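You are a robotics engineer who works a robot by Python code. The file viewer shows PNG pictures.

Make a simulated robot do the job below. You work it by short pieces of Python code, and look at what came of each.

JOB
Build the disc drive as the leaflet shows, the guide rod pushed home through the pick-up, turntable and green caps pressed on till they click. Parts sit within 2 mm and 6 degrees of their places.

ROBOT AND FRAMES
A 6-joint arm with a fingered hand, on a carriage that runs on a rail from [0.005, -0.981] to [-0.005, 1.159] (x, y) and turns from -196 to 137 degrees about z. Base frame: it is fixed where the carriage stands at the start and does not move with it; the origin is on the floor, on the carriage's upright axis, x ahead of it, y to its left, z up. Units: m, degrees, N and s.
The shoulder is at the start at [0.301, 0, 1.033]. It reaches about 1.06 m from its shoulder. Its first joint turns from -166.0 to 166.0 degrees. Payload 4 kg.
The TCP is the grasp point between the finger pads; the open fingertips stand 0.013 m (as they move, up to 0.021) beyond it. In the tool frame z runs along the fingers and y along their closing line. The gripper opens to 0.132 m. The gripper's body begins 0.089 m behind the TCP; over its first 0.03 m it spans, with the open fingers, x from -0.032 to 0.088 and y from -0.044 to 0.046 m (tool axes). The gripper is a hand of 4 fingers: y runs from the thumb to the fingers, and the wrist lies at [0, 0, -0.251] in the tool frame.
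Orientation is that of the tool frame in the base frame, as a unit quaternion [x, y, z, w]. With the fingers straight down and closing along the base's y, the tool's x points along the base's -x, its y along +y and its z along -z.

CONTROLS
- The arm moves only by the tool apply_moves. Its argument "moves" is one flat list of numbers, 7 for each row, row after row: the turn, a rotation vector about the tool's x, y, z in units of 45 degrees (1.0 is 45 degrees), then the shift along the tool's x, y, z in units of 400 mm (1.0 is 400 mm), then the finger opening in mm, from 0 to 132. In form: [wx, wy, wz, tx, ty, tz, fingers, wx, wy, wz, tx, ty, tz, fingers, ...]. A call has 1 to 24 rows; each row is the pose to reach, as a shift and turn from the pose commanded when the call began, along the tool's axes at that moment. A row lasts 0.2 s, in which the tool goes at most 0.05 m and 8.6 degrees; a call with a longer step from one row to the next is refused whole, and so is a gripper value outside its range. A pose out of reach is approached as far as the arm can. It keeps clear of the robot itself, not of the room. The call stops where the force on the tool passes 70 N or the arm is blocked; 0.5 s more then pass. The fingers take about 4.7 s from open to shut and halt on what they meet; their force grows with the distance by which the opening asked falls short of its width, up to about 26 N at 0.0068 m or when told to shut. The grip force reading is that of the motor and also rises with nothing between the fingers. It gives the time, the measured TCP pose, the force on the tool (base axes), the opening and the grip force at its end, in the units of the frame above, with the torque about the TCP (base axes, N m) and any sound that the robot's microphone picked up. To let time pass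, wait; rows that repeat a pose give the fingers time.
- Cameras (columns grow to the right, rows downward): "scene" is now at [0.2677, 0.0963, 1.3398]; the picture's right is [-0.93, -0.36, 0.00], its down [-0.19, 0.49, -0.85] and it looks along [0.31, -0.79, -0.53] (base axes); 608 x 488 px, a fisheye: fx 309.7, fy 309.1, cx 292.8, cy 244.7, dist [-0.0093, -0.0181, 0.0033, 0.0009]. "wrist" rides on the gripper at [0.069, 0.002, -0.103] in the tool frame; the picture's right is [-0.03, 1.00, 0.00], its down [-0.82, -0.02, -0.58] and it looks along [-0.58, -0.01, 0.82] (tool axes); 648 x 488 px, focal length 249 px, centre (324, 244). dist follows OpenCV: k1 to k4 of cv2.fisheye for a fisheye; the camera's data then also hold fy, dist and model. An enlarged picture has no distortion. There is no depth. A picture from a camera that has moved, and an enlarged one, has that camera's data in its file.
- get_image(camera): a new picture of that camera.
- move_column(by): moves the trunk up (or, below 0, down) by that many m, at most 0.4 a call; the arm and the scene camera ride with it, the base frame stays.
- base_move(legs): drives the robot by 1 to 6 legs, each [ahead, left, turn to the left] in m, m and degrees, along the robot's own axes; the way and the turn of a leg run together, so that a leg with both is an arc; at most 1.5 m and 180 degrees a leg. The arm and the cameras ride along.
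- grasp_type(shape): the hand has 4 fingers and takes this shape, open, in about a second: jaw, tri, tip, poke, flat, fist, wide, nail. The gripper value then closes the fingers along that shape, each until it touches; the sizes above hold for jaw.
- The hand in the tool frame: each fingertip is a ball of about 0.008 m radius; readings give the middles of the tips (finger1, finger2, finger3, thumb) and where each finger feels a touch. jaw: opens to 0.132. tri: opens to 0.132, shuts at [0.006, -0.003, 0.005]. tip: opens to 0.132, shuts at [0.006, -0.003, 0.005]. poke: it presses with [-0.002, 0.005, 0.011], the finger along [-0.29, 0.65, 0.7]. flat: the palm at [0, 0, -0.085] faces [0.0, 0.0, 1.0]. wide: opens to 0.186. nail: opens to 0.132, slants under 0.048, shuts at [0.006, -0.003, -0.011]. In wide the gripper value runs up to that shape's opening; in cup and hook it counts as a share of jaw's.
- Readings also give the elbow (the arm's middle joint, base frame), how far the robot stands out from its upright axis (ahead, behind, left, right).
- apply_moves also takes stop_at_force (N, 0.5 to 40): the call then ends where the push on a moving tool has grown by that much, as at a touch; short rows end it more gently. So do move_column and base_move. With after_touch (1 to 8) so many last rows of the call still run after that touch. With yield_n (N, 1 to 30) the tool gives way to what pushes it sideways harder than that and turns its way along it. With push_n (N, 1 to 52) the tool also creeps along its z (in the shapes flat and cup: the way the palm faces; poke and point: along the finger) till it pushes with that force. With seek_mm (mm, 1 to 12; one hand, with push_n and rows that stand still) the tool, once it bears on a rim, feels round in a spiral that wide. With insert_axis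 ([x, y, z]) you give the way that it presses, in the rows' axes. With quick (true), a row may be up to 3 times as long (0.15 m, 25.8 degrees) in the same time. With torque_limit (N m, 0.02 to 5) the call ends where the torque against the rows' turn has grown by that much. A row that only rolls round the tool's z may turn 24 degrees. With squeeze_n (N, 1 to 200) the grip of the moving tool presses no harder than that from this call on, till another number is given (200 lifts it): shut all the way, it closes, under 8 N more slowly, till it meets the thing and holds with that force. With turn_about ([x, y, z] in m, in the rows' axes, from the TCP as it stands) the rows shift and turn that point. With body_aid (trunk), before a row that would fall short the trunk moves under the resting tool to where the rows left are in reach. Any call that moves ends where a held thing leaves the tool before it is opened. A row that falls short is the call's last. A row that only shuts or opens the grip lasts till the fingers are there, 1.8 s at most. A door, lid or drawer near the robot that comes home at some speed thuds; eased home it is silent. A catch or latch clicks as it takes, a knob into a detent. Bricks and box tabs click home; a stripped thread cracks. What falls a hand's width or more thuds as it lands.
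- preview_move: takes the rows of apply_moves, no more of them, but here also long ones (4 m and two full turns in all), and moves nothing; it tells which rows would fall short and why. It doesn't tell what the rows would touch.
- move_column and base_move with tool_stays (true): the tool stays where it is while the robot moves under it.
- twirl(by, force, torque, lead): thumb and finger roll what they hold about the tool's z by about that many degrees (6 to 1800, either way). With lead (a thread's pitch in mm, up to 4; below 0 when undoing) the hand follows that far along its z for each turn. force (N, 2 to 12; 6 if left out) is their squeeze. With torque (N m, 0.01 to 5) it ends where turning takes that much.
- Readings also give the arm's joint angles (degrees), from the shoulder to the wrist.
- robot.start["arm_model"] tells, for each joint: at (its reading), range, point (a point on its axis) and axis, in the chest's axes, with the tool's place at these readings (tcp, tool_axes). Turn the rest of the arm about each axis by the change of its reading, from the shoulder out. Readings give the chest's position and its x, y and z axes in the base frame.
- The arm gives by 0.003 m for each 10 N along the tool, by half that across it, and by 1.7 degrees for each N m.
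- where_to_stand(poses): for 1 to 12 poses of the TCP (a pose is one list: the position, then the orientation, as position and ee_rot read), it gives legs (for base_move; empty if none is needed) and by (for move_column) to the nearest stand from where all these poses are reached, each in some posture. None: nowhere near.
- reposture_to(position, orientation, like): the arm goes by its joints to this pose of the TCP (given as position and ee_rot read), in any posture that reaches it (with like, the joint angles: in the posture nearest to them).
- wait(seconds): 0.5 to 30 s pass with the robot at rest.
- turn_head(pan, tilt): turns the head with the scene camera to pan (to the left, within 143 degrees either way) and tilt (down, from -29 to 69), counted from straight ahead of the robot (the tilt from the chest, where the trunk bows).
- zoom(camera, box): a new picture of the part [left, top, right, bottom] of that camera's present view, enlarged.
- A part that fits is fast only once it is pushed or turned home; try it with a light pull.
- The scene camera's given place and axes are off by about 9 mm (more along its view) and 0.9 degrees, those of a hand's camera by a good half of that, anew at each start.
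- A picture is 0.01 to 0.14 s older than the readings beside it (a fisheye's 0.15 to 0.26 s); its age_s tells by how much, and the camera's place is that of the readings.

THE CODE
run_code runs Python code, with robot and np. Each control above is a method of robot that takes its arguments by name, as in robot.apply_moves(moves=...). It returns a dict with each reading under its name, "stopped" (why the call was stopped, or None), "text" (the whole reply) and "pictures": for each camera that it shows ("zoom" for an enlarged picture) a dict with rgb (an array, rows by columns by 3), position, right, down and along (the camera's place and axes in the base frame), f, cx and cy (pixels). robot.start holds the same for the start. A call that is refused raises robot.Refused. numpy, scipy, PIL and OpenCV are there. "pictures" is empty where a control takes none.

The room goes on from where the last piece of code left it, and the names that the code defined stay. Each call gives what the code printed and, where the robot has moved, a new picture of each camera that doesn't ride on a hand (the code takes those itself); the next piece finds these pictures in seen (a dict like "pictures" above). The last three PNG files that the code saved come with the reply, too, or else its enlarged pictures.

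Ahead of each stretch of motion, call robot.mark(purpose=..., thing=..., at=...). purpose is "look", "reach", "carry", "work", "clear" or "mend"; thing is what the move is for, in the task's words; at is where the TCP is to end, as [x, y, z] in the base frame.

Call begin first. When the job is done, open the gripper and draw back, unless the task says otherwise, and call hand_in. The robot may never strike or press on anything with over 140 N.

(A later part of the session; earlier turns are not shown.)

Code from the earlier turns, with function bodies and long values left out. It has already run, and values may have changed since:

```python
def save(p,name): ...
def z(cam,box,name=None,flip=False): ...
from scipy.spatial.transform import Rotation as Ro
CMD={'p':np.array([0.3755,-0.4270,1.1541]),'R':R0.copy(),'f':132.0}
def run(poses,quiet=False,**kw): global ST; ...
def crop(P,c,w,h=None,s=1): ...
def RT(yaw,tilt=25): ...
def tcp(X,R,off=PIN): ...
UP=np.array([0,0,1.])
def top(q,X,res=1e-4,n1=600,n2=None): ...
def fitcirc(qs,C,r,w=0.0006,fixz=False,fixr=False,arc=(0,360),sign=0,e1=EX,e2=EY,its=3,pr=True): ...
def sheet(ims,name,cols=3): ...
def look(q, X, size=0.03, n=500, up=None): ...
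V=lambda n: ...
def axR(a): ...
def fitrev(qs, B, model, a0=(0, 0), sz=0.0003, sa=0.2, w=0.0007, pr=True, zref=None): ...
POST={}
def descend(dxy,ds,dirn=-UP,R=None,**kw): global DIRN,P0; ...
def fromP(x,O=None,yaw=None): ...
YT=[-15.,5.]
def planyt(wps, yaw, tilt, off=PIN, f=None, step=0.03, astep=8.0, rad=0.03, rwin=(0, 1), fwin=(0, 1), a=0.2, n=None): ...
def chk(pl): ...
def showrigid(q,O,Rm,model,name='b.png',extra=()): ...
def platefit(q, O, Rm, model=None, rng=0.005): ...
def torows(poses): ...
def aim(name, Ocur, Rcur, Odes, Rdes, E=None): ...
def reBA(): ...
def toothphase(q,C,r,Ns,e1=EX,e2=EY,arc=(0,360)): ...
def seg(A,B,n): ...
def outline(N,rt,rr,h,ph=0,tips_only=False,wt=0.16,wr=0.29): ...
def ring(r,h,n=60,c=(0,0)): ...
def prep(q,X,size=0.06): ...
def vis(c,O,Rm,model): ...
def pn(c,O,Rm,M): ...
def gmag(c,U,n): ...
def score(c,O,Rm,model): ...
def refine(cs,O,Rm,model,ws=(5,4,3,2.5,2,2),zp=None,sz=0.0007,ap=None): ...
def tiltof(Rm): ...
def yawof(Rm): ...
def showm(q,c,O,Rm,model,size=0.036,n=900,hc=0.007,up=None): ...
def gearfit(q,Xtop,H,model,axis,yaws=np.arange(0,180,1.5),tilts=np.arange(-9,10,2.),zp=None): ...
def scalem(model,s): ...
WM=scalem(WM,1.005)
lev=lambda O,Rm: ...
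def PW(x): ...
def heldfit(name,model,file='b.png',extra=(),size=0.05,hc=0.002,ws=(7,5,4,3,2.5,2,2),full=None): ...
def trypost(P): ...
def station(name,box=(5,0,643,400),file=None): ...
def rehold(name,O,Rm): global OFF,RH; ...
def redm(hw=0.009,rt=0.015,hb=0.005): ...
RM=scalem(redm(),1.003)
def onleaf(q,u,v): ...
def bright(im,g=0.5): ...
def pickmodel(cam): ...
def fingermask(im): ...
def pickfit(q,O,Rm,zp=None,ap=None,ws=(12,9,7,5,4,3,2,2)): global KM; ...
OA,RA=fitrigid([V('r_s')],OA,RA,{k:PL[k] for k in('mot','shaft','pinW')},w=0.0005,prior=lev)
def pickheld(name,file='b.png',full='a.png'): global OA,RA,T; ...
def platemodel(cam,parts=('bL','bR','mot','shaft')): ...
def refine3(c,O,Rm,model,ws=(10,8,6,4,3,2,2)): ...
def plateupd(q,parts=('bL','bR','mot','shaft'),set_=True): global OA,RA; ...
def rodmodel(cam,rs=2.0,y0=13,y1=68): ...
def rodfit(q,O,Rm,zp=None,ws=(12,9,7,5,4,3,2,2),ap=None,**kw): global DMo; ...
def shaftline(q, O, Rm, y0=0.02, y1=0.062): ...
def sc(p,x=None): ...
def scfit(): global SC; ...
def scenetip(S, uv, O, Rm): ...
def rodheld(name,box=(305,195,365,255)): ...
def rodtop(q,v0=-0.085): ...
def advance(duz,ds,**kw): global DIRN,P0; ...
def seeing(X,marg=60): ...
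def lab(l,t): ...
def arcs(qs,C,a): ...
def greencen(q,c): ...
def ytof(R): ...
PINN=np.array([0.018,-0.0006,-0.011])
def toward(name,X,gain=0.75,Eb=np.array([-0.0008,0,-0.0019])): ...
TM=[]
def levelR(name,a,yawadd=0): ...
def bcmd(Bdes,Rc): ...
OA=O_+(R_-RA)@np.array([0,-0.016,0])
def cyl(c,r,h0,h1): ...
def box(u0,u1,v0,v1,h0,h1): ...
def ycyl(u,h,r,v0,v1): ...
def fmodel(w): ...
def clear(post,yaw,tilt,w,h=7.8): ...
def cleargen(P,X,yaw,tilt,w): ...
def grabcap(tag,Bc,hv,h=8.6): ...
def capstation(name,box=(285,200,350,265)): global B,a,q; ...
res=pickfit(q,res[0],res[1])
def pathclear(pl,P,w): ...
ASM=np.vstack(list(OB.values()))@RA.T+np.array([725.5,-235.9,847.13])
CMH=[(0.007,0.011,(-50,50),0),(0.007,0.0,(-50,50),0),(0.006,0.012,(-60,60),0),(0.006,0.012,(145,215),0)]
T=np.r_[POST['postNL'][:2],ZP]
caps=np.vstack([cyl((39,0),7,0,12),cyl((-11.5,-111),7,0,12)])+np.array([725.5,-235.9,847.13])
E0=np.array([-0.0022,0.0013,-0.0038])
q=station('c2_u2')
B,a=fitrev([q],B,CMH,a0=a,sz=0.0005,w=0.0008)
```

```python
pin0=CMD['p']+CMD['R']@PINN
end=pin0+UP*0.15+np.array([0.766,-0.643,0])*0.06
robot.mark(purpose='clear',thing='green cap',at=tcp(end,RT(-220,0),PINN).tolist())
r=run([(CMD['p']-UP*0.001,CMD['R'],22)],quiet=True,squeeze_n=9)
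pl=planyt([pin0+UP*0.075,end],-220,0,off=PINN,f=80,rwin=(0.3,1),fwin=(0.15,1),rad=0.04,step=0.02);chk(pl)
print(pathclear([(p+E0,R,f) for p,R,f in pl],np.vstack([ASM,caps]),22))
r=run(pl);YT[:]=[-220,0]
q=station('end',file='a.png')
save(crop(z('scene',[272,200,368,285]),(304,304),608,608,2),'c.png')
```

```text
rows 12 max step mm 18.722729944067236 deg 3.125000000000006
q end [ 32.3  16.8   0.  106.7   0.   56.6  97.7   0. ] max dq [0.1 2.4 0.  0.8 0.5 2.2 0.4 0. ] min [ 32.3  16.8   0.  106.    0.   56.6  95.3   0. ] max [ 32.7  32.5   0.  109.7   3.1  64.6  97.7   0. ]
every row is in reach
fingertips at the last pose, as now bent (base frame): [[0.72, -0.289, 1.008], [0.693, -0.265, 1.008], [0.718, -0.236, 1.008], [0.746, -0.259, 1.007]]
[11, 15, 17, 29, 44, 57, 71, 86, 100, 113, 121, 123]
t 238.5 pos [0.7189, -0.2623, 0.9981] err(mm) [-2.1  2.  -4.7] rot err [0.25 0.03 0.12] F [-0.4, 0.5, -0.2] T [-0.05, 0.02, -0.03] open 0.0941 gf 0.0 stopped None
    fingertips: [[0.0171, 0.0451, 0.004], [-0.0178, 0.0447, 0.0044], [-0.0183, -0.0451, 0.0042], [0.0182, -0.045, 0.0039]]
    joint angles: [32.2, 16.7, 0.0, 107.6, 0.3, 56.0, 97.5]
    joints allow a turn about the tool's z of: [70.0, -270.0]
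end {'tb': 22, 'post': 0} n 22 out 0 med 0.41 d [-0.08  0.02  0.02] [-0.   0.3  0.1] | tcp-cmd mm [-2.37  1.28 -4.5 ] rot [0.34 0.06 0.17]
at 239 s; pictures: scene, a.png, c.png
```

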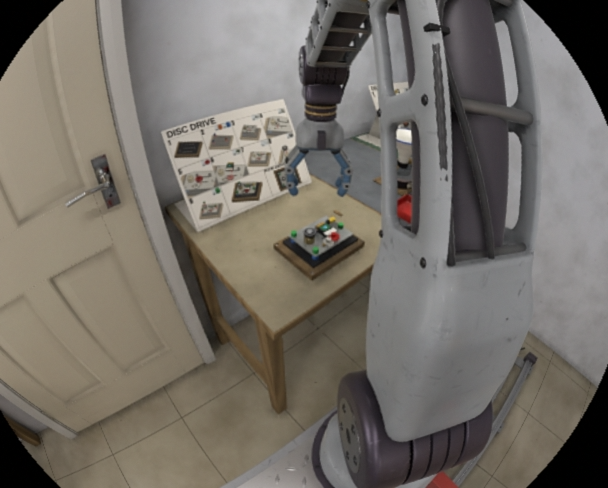

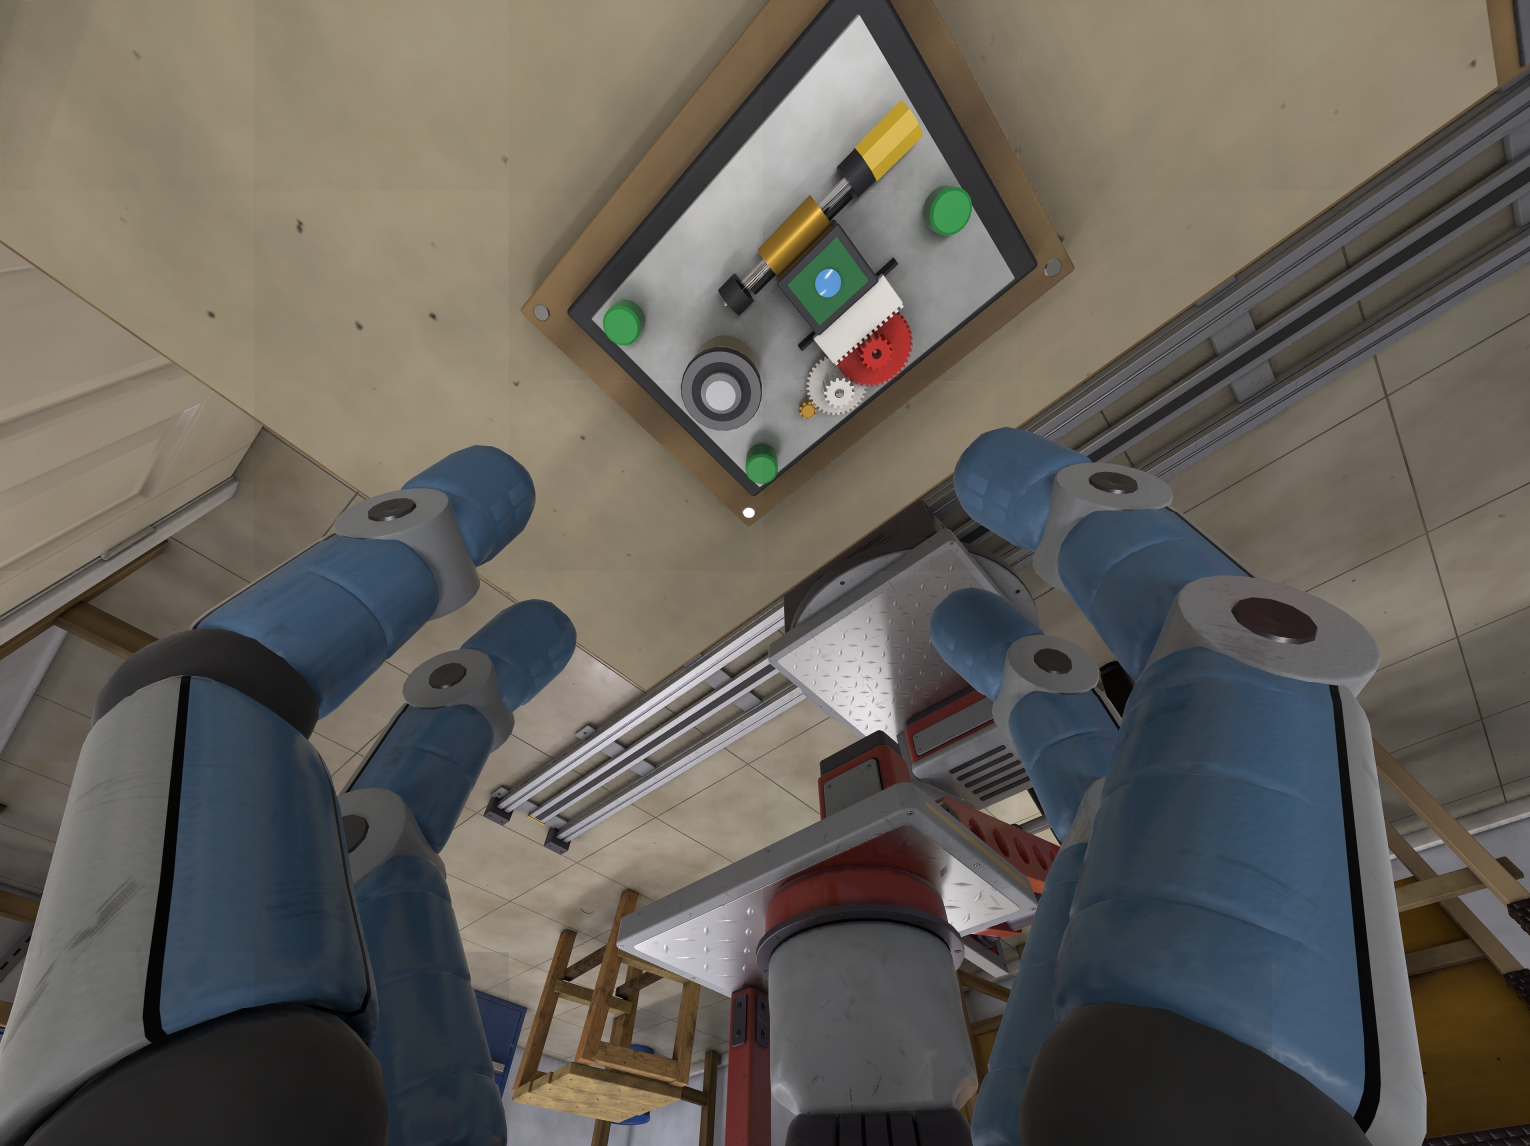

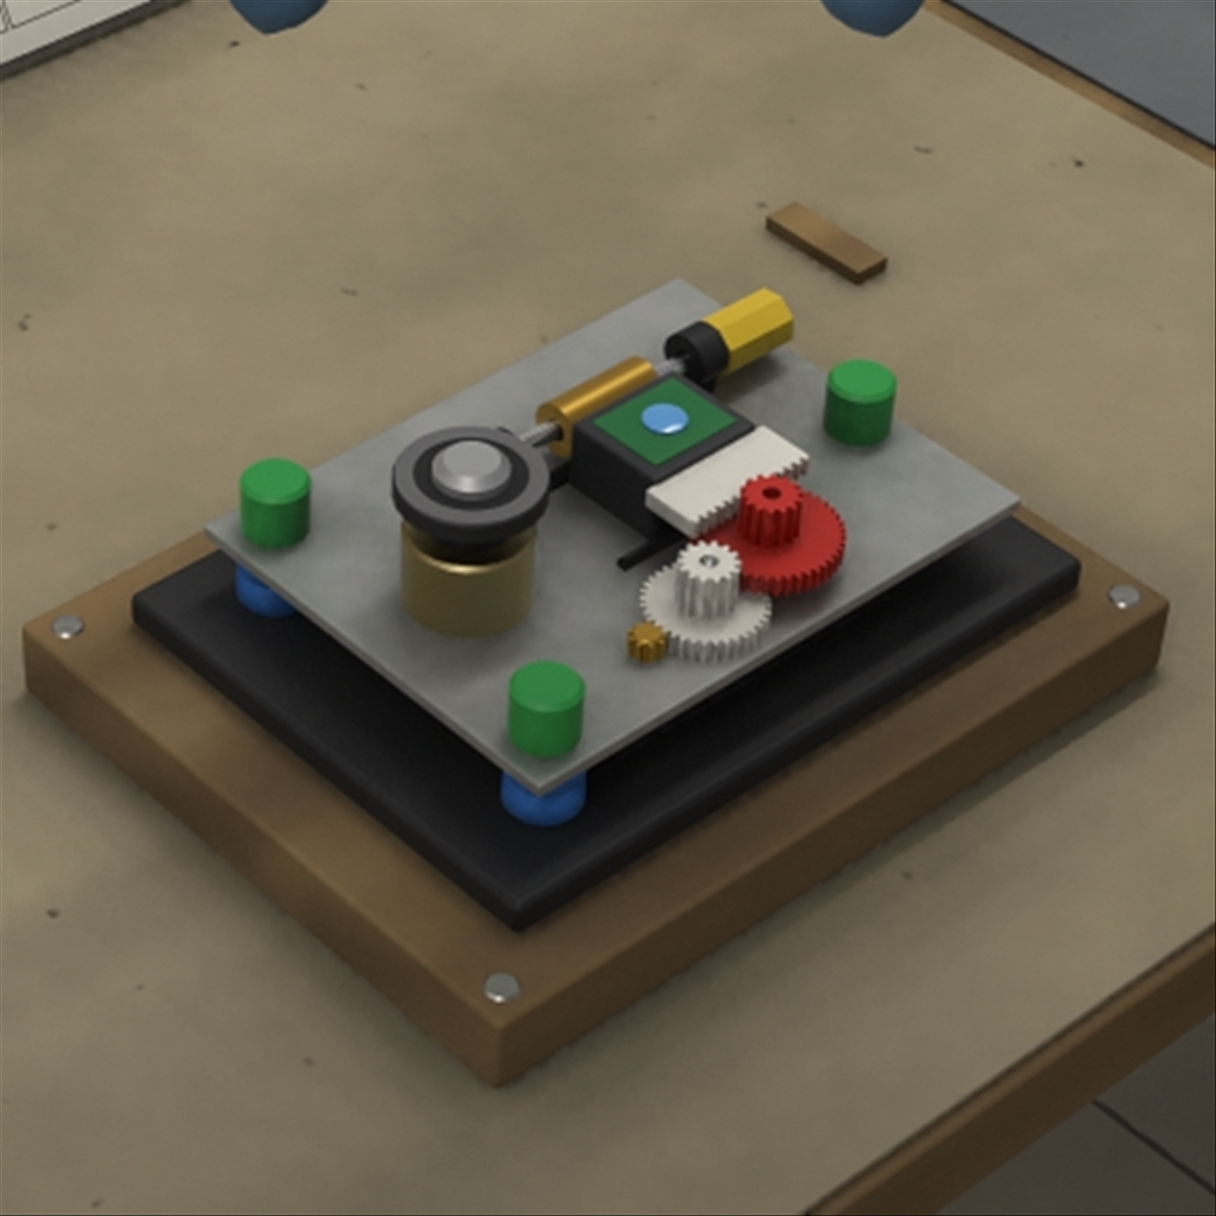

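```python
c,M,O_,R_=plateupd(q)
print('plate vs posts',((OA-(POST['postNL']+POST['postFL'])/2)*1e3)[:2].round(2),((PW([-0.012,-0.111,0])-POST['postR'])*1e3)[:2].round(2))
inP=lambda X:(RA.T@(X-OA)*1e3).round(2)
res=pickfit(q,res[0],res[1]);print('pick-up (0,-67,0):',inP(res[0]))
O,Rm,_=rodfit(q,PW([0.018,-0.1072,0.0097]),RA,y1=9,ws=(6,5,4,3,2,2));print('rod handle (18,-107.2,9.5):',inP(O))
B,a=fitrev([q,V('c2_p'),V('c1_p')],PW([0,-0.016,0.017]),[TM[0],TM[4],TM[1]],sz=0.001);print('turntable (0,-16,17):',inP(B))
for nm,Mx,c_ in (('white',WM,(-0.0345,-0.0462,0)),('red',RM,(-0.0305,-0.066,0))):
    h=float(Mx[0][0][:,2].mean());C_,r_=fitcirc([q,V('c2_p'),V('c0_p')],PW(c_)+UP*h,0.0019,w=0.0007,fixr=True,sign=1,pr=False);print(nm,np.array(c_)*1e3,inP(C_-UP*h))
for n,vs in (('postFL',['end','c2_p']),('postNL',['end']),('postR',['end'])):
    B,a=fitrev([V(v) for v in vs],np.r_[POST[n][:2],0.8472],[(0.007,0.011,(-90,90),0),(0.007,0.011,(100,260),0),(0.007,0,(-50,50),0),(0.006,0.012,(-80,80),0)],sz=0.001,w=0.0005,pr=False);print(n,((B-np.r_[POST[n][:2],0.84713])*1e3).round(2),np.degrees(a).round(1))
save(top(q,PW([0,-0.055,0.012]),1e-4,1500,1200),'a.png')
save(crop(z('scene',[150,60,420,330]),(304,304),608,608,2),'b.png')
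```

```text
plate [ 725.32 -235.3   847.13] 0.2 med 0.49 n 170
plate vs posts [-0.35  0.56] [-0.31  0.63]
pick-up [ 725.48 -302.58  847.13] [0.47 0.22] 0.25 med 0.37 n 231
pick-up (0,-67,0): [ -0.07 -67.27  -0.  ]
rod handle [ 743.61 -342.23  856.6 ] tip [ 743.73 -269.24  857.83] pitch,roll [0.97 4.75] yaw -0.05 med 0.12 n 124
rod handle (18,-107.2,9.5): [  17.92 -106.99    9.47]
bottom [ 725.3  -251.1   864.29] tilt deg [0.09 0.19] med px [0.46, 0.39, 0.29, 0.4, 1.09, 0.73, 0.39, 0.37, 1.01]
turntable (0,-16,17): [ -0.08 -15.8   17.16]
white [-34.5 -46.2   0. ] [-34.1  -46.17   0.52]
red [-30.5 -66.    0. ] [-30.49 -65.97   0.62]
postFL [-0.06 -0.08  0.43] [-0.1  0. ]
postNL [ 0.08 -0.16  0.57] [-0.2 -0.1]
postR [ 0.03 -0.04  0.29] [ 0.1 -0.2]
at 239 s; pictures: a.png, b.png
```

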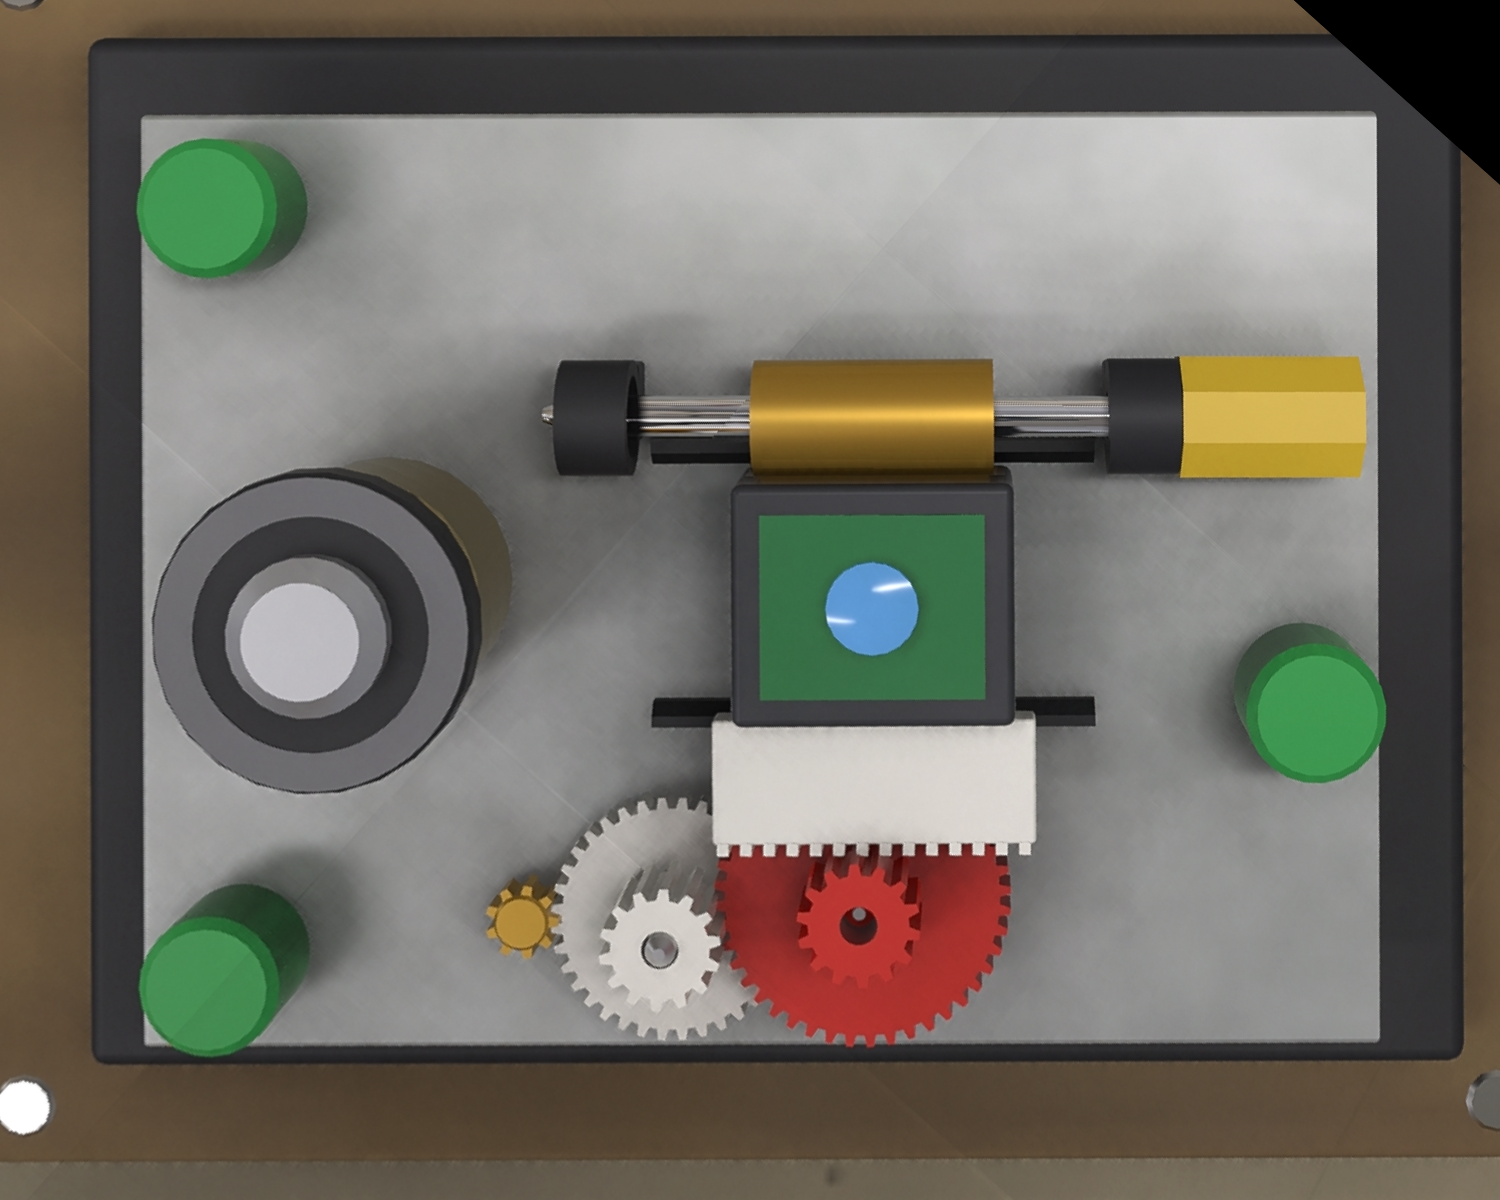

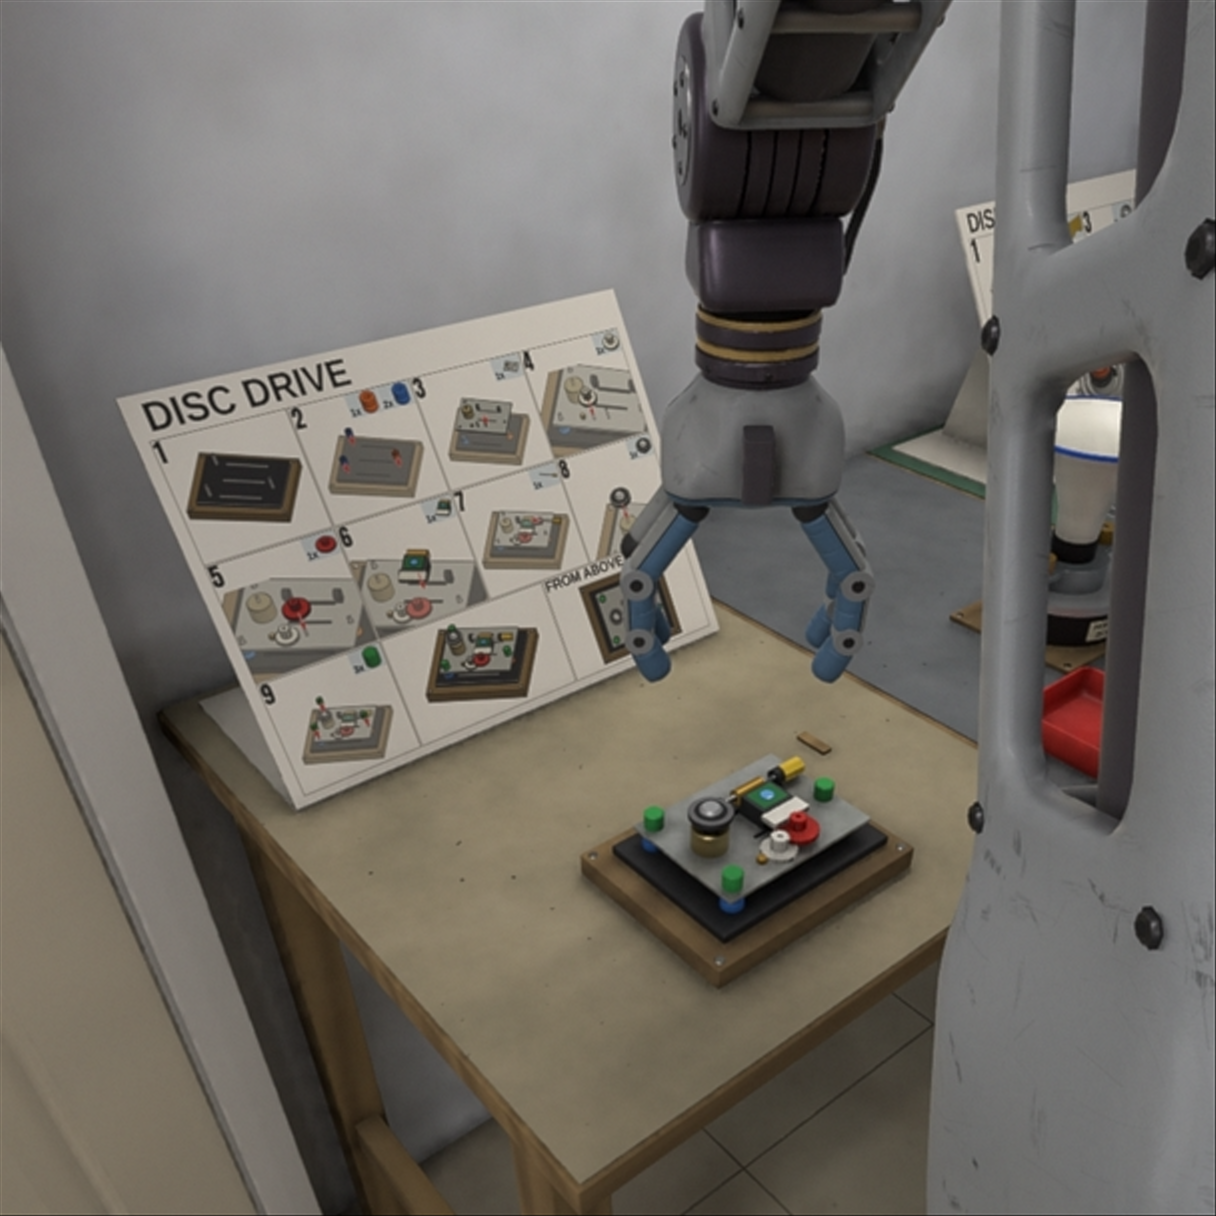

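```python
for n in ('c0_p','c0_p2','c0_s','c0_u','end'):
    for r0 in (0,6):
        _=rodfit(V(n),O,Ro.from_euler('y',r0,degrees=True).as_matrix()@RA,y1=9,ws=(6,5,4,3,2,2))
```

```text
rod handle [ 743.56 -342.06  856.39] tip [ 743.79 -269.07  857.49] pitch,roll [0.87 4.65] yaw -0.14 med 0.13 n 124
rod handle [ 743.56 -342.06  856.4 ] tip [ 743.79 -269.07  857.49] pitch,roll [0.87 4.63] yaw -0.15 med 0.13 n 124
rod handle [ 743.65 -342.1   856.35] tip [ 743.83 -269.1   857.43] pitch,roll [0.86 4.69] yaw -0.11 med 0.12 n 124
rod handle [ 743.65 -342.1   856.34] tip [ 743.84 -269.11  857.4 ] pitch,roll [0.84 4.69] yaw -0.11 med 0.13 n 124
rod handle [ 743.53 -342.17  856.25] tip [ 743.66 -269.18  857.47] pitch,roll [0.97 4.72] yaw -0.07 med 0.12 n 124
rod handle [ 743.53 -342.17  856.24] tip [ 743.67 -269.18  857.47] pitch,roll [0.97 4.71] yaw -0.07 med 0.13 n 124
rod handle [ 743.62 -342.18  856.2 ] tip [ 743.79 -269.19  857.39] pitch,roll [0.94 4.58] yaw -0.1 med 0.12 n 124
rod handle [ 743.62 -342.18  856.21] tip [ 743.79 -269.19  857.43] pitch,roll [0.96 4.59] yaw -0.09 med 0.12 n 124
rod handle [ 743.62 -342.23  856.61] tip [ 743.74 -269.24  857.79] pitch,roll [0.93 4.72] yaw -0.06 med 0.13 n 124
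rod handle [ 743.62 -342.23  856.62] tip [ 743.74 -269.24  857.86] pitch,roll [0.97 4.7 ] yaw -0.06 med 0.12 n 124
at 239 s; pictures: none, as the robot has not moved
```

Request:
hand_in()

```text
Handed in.
```

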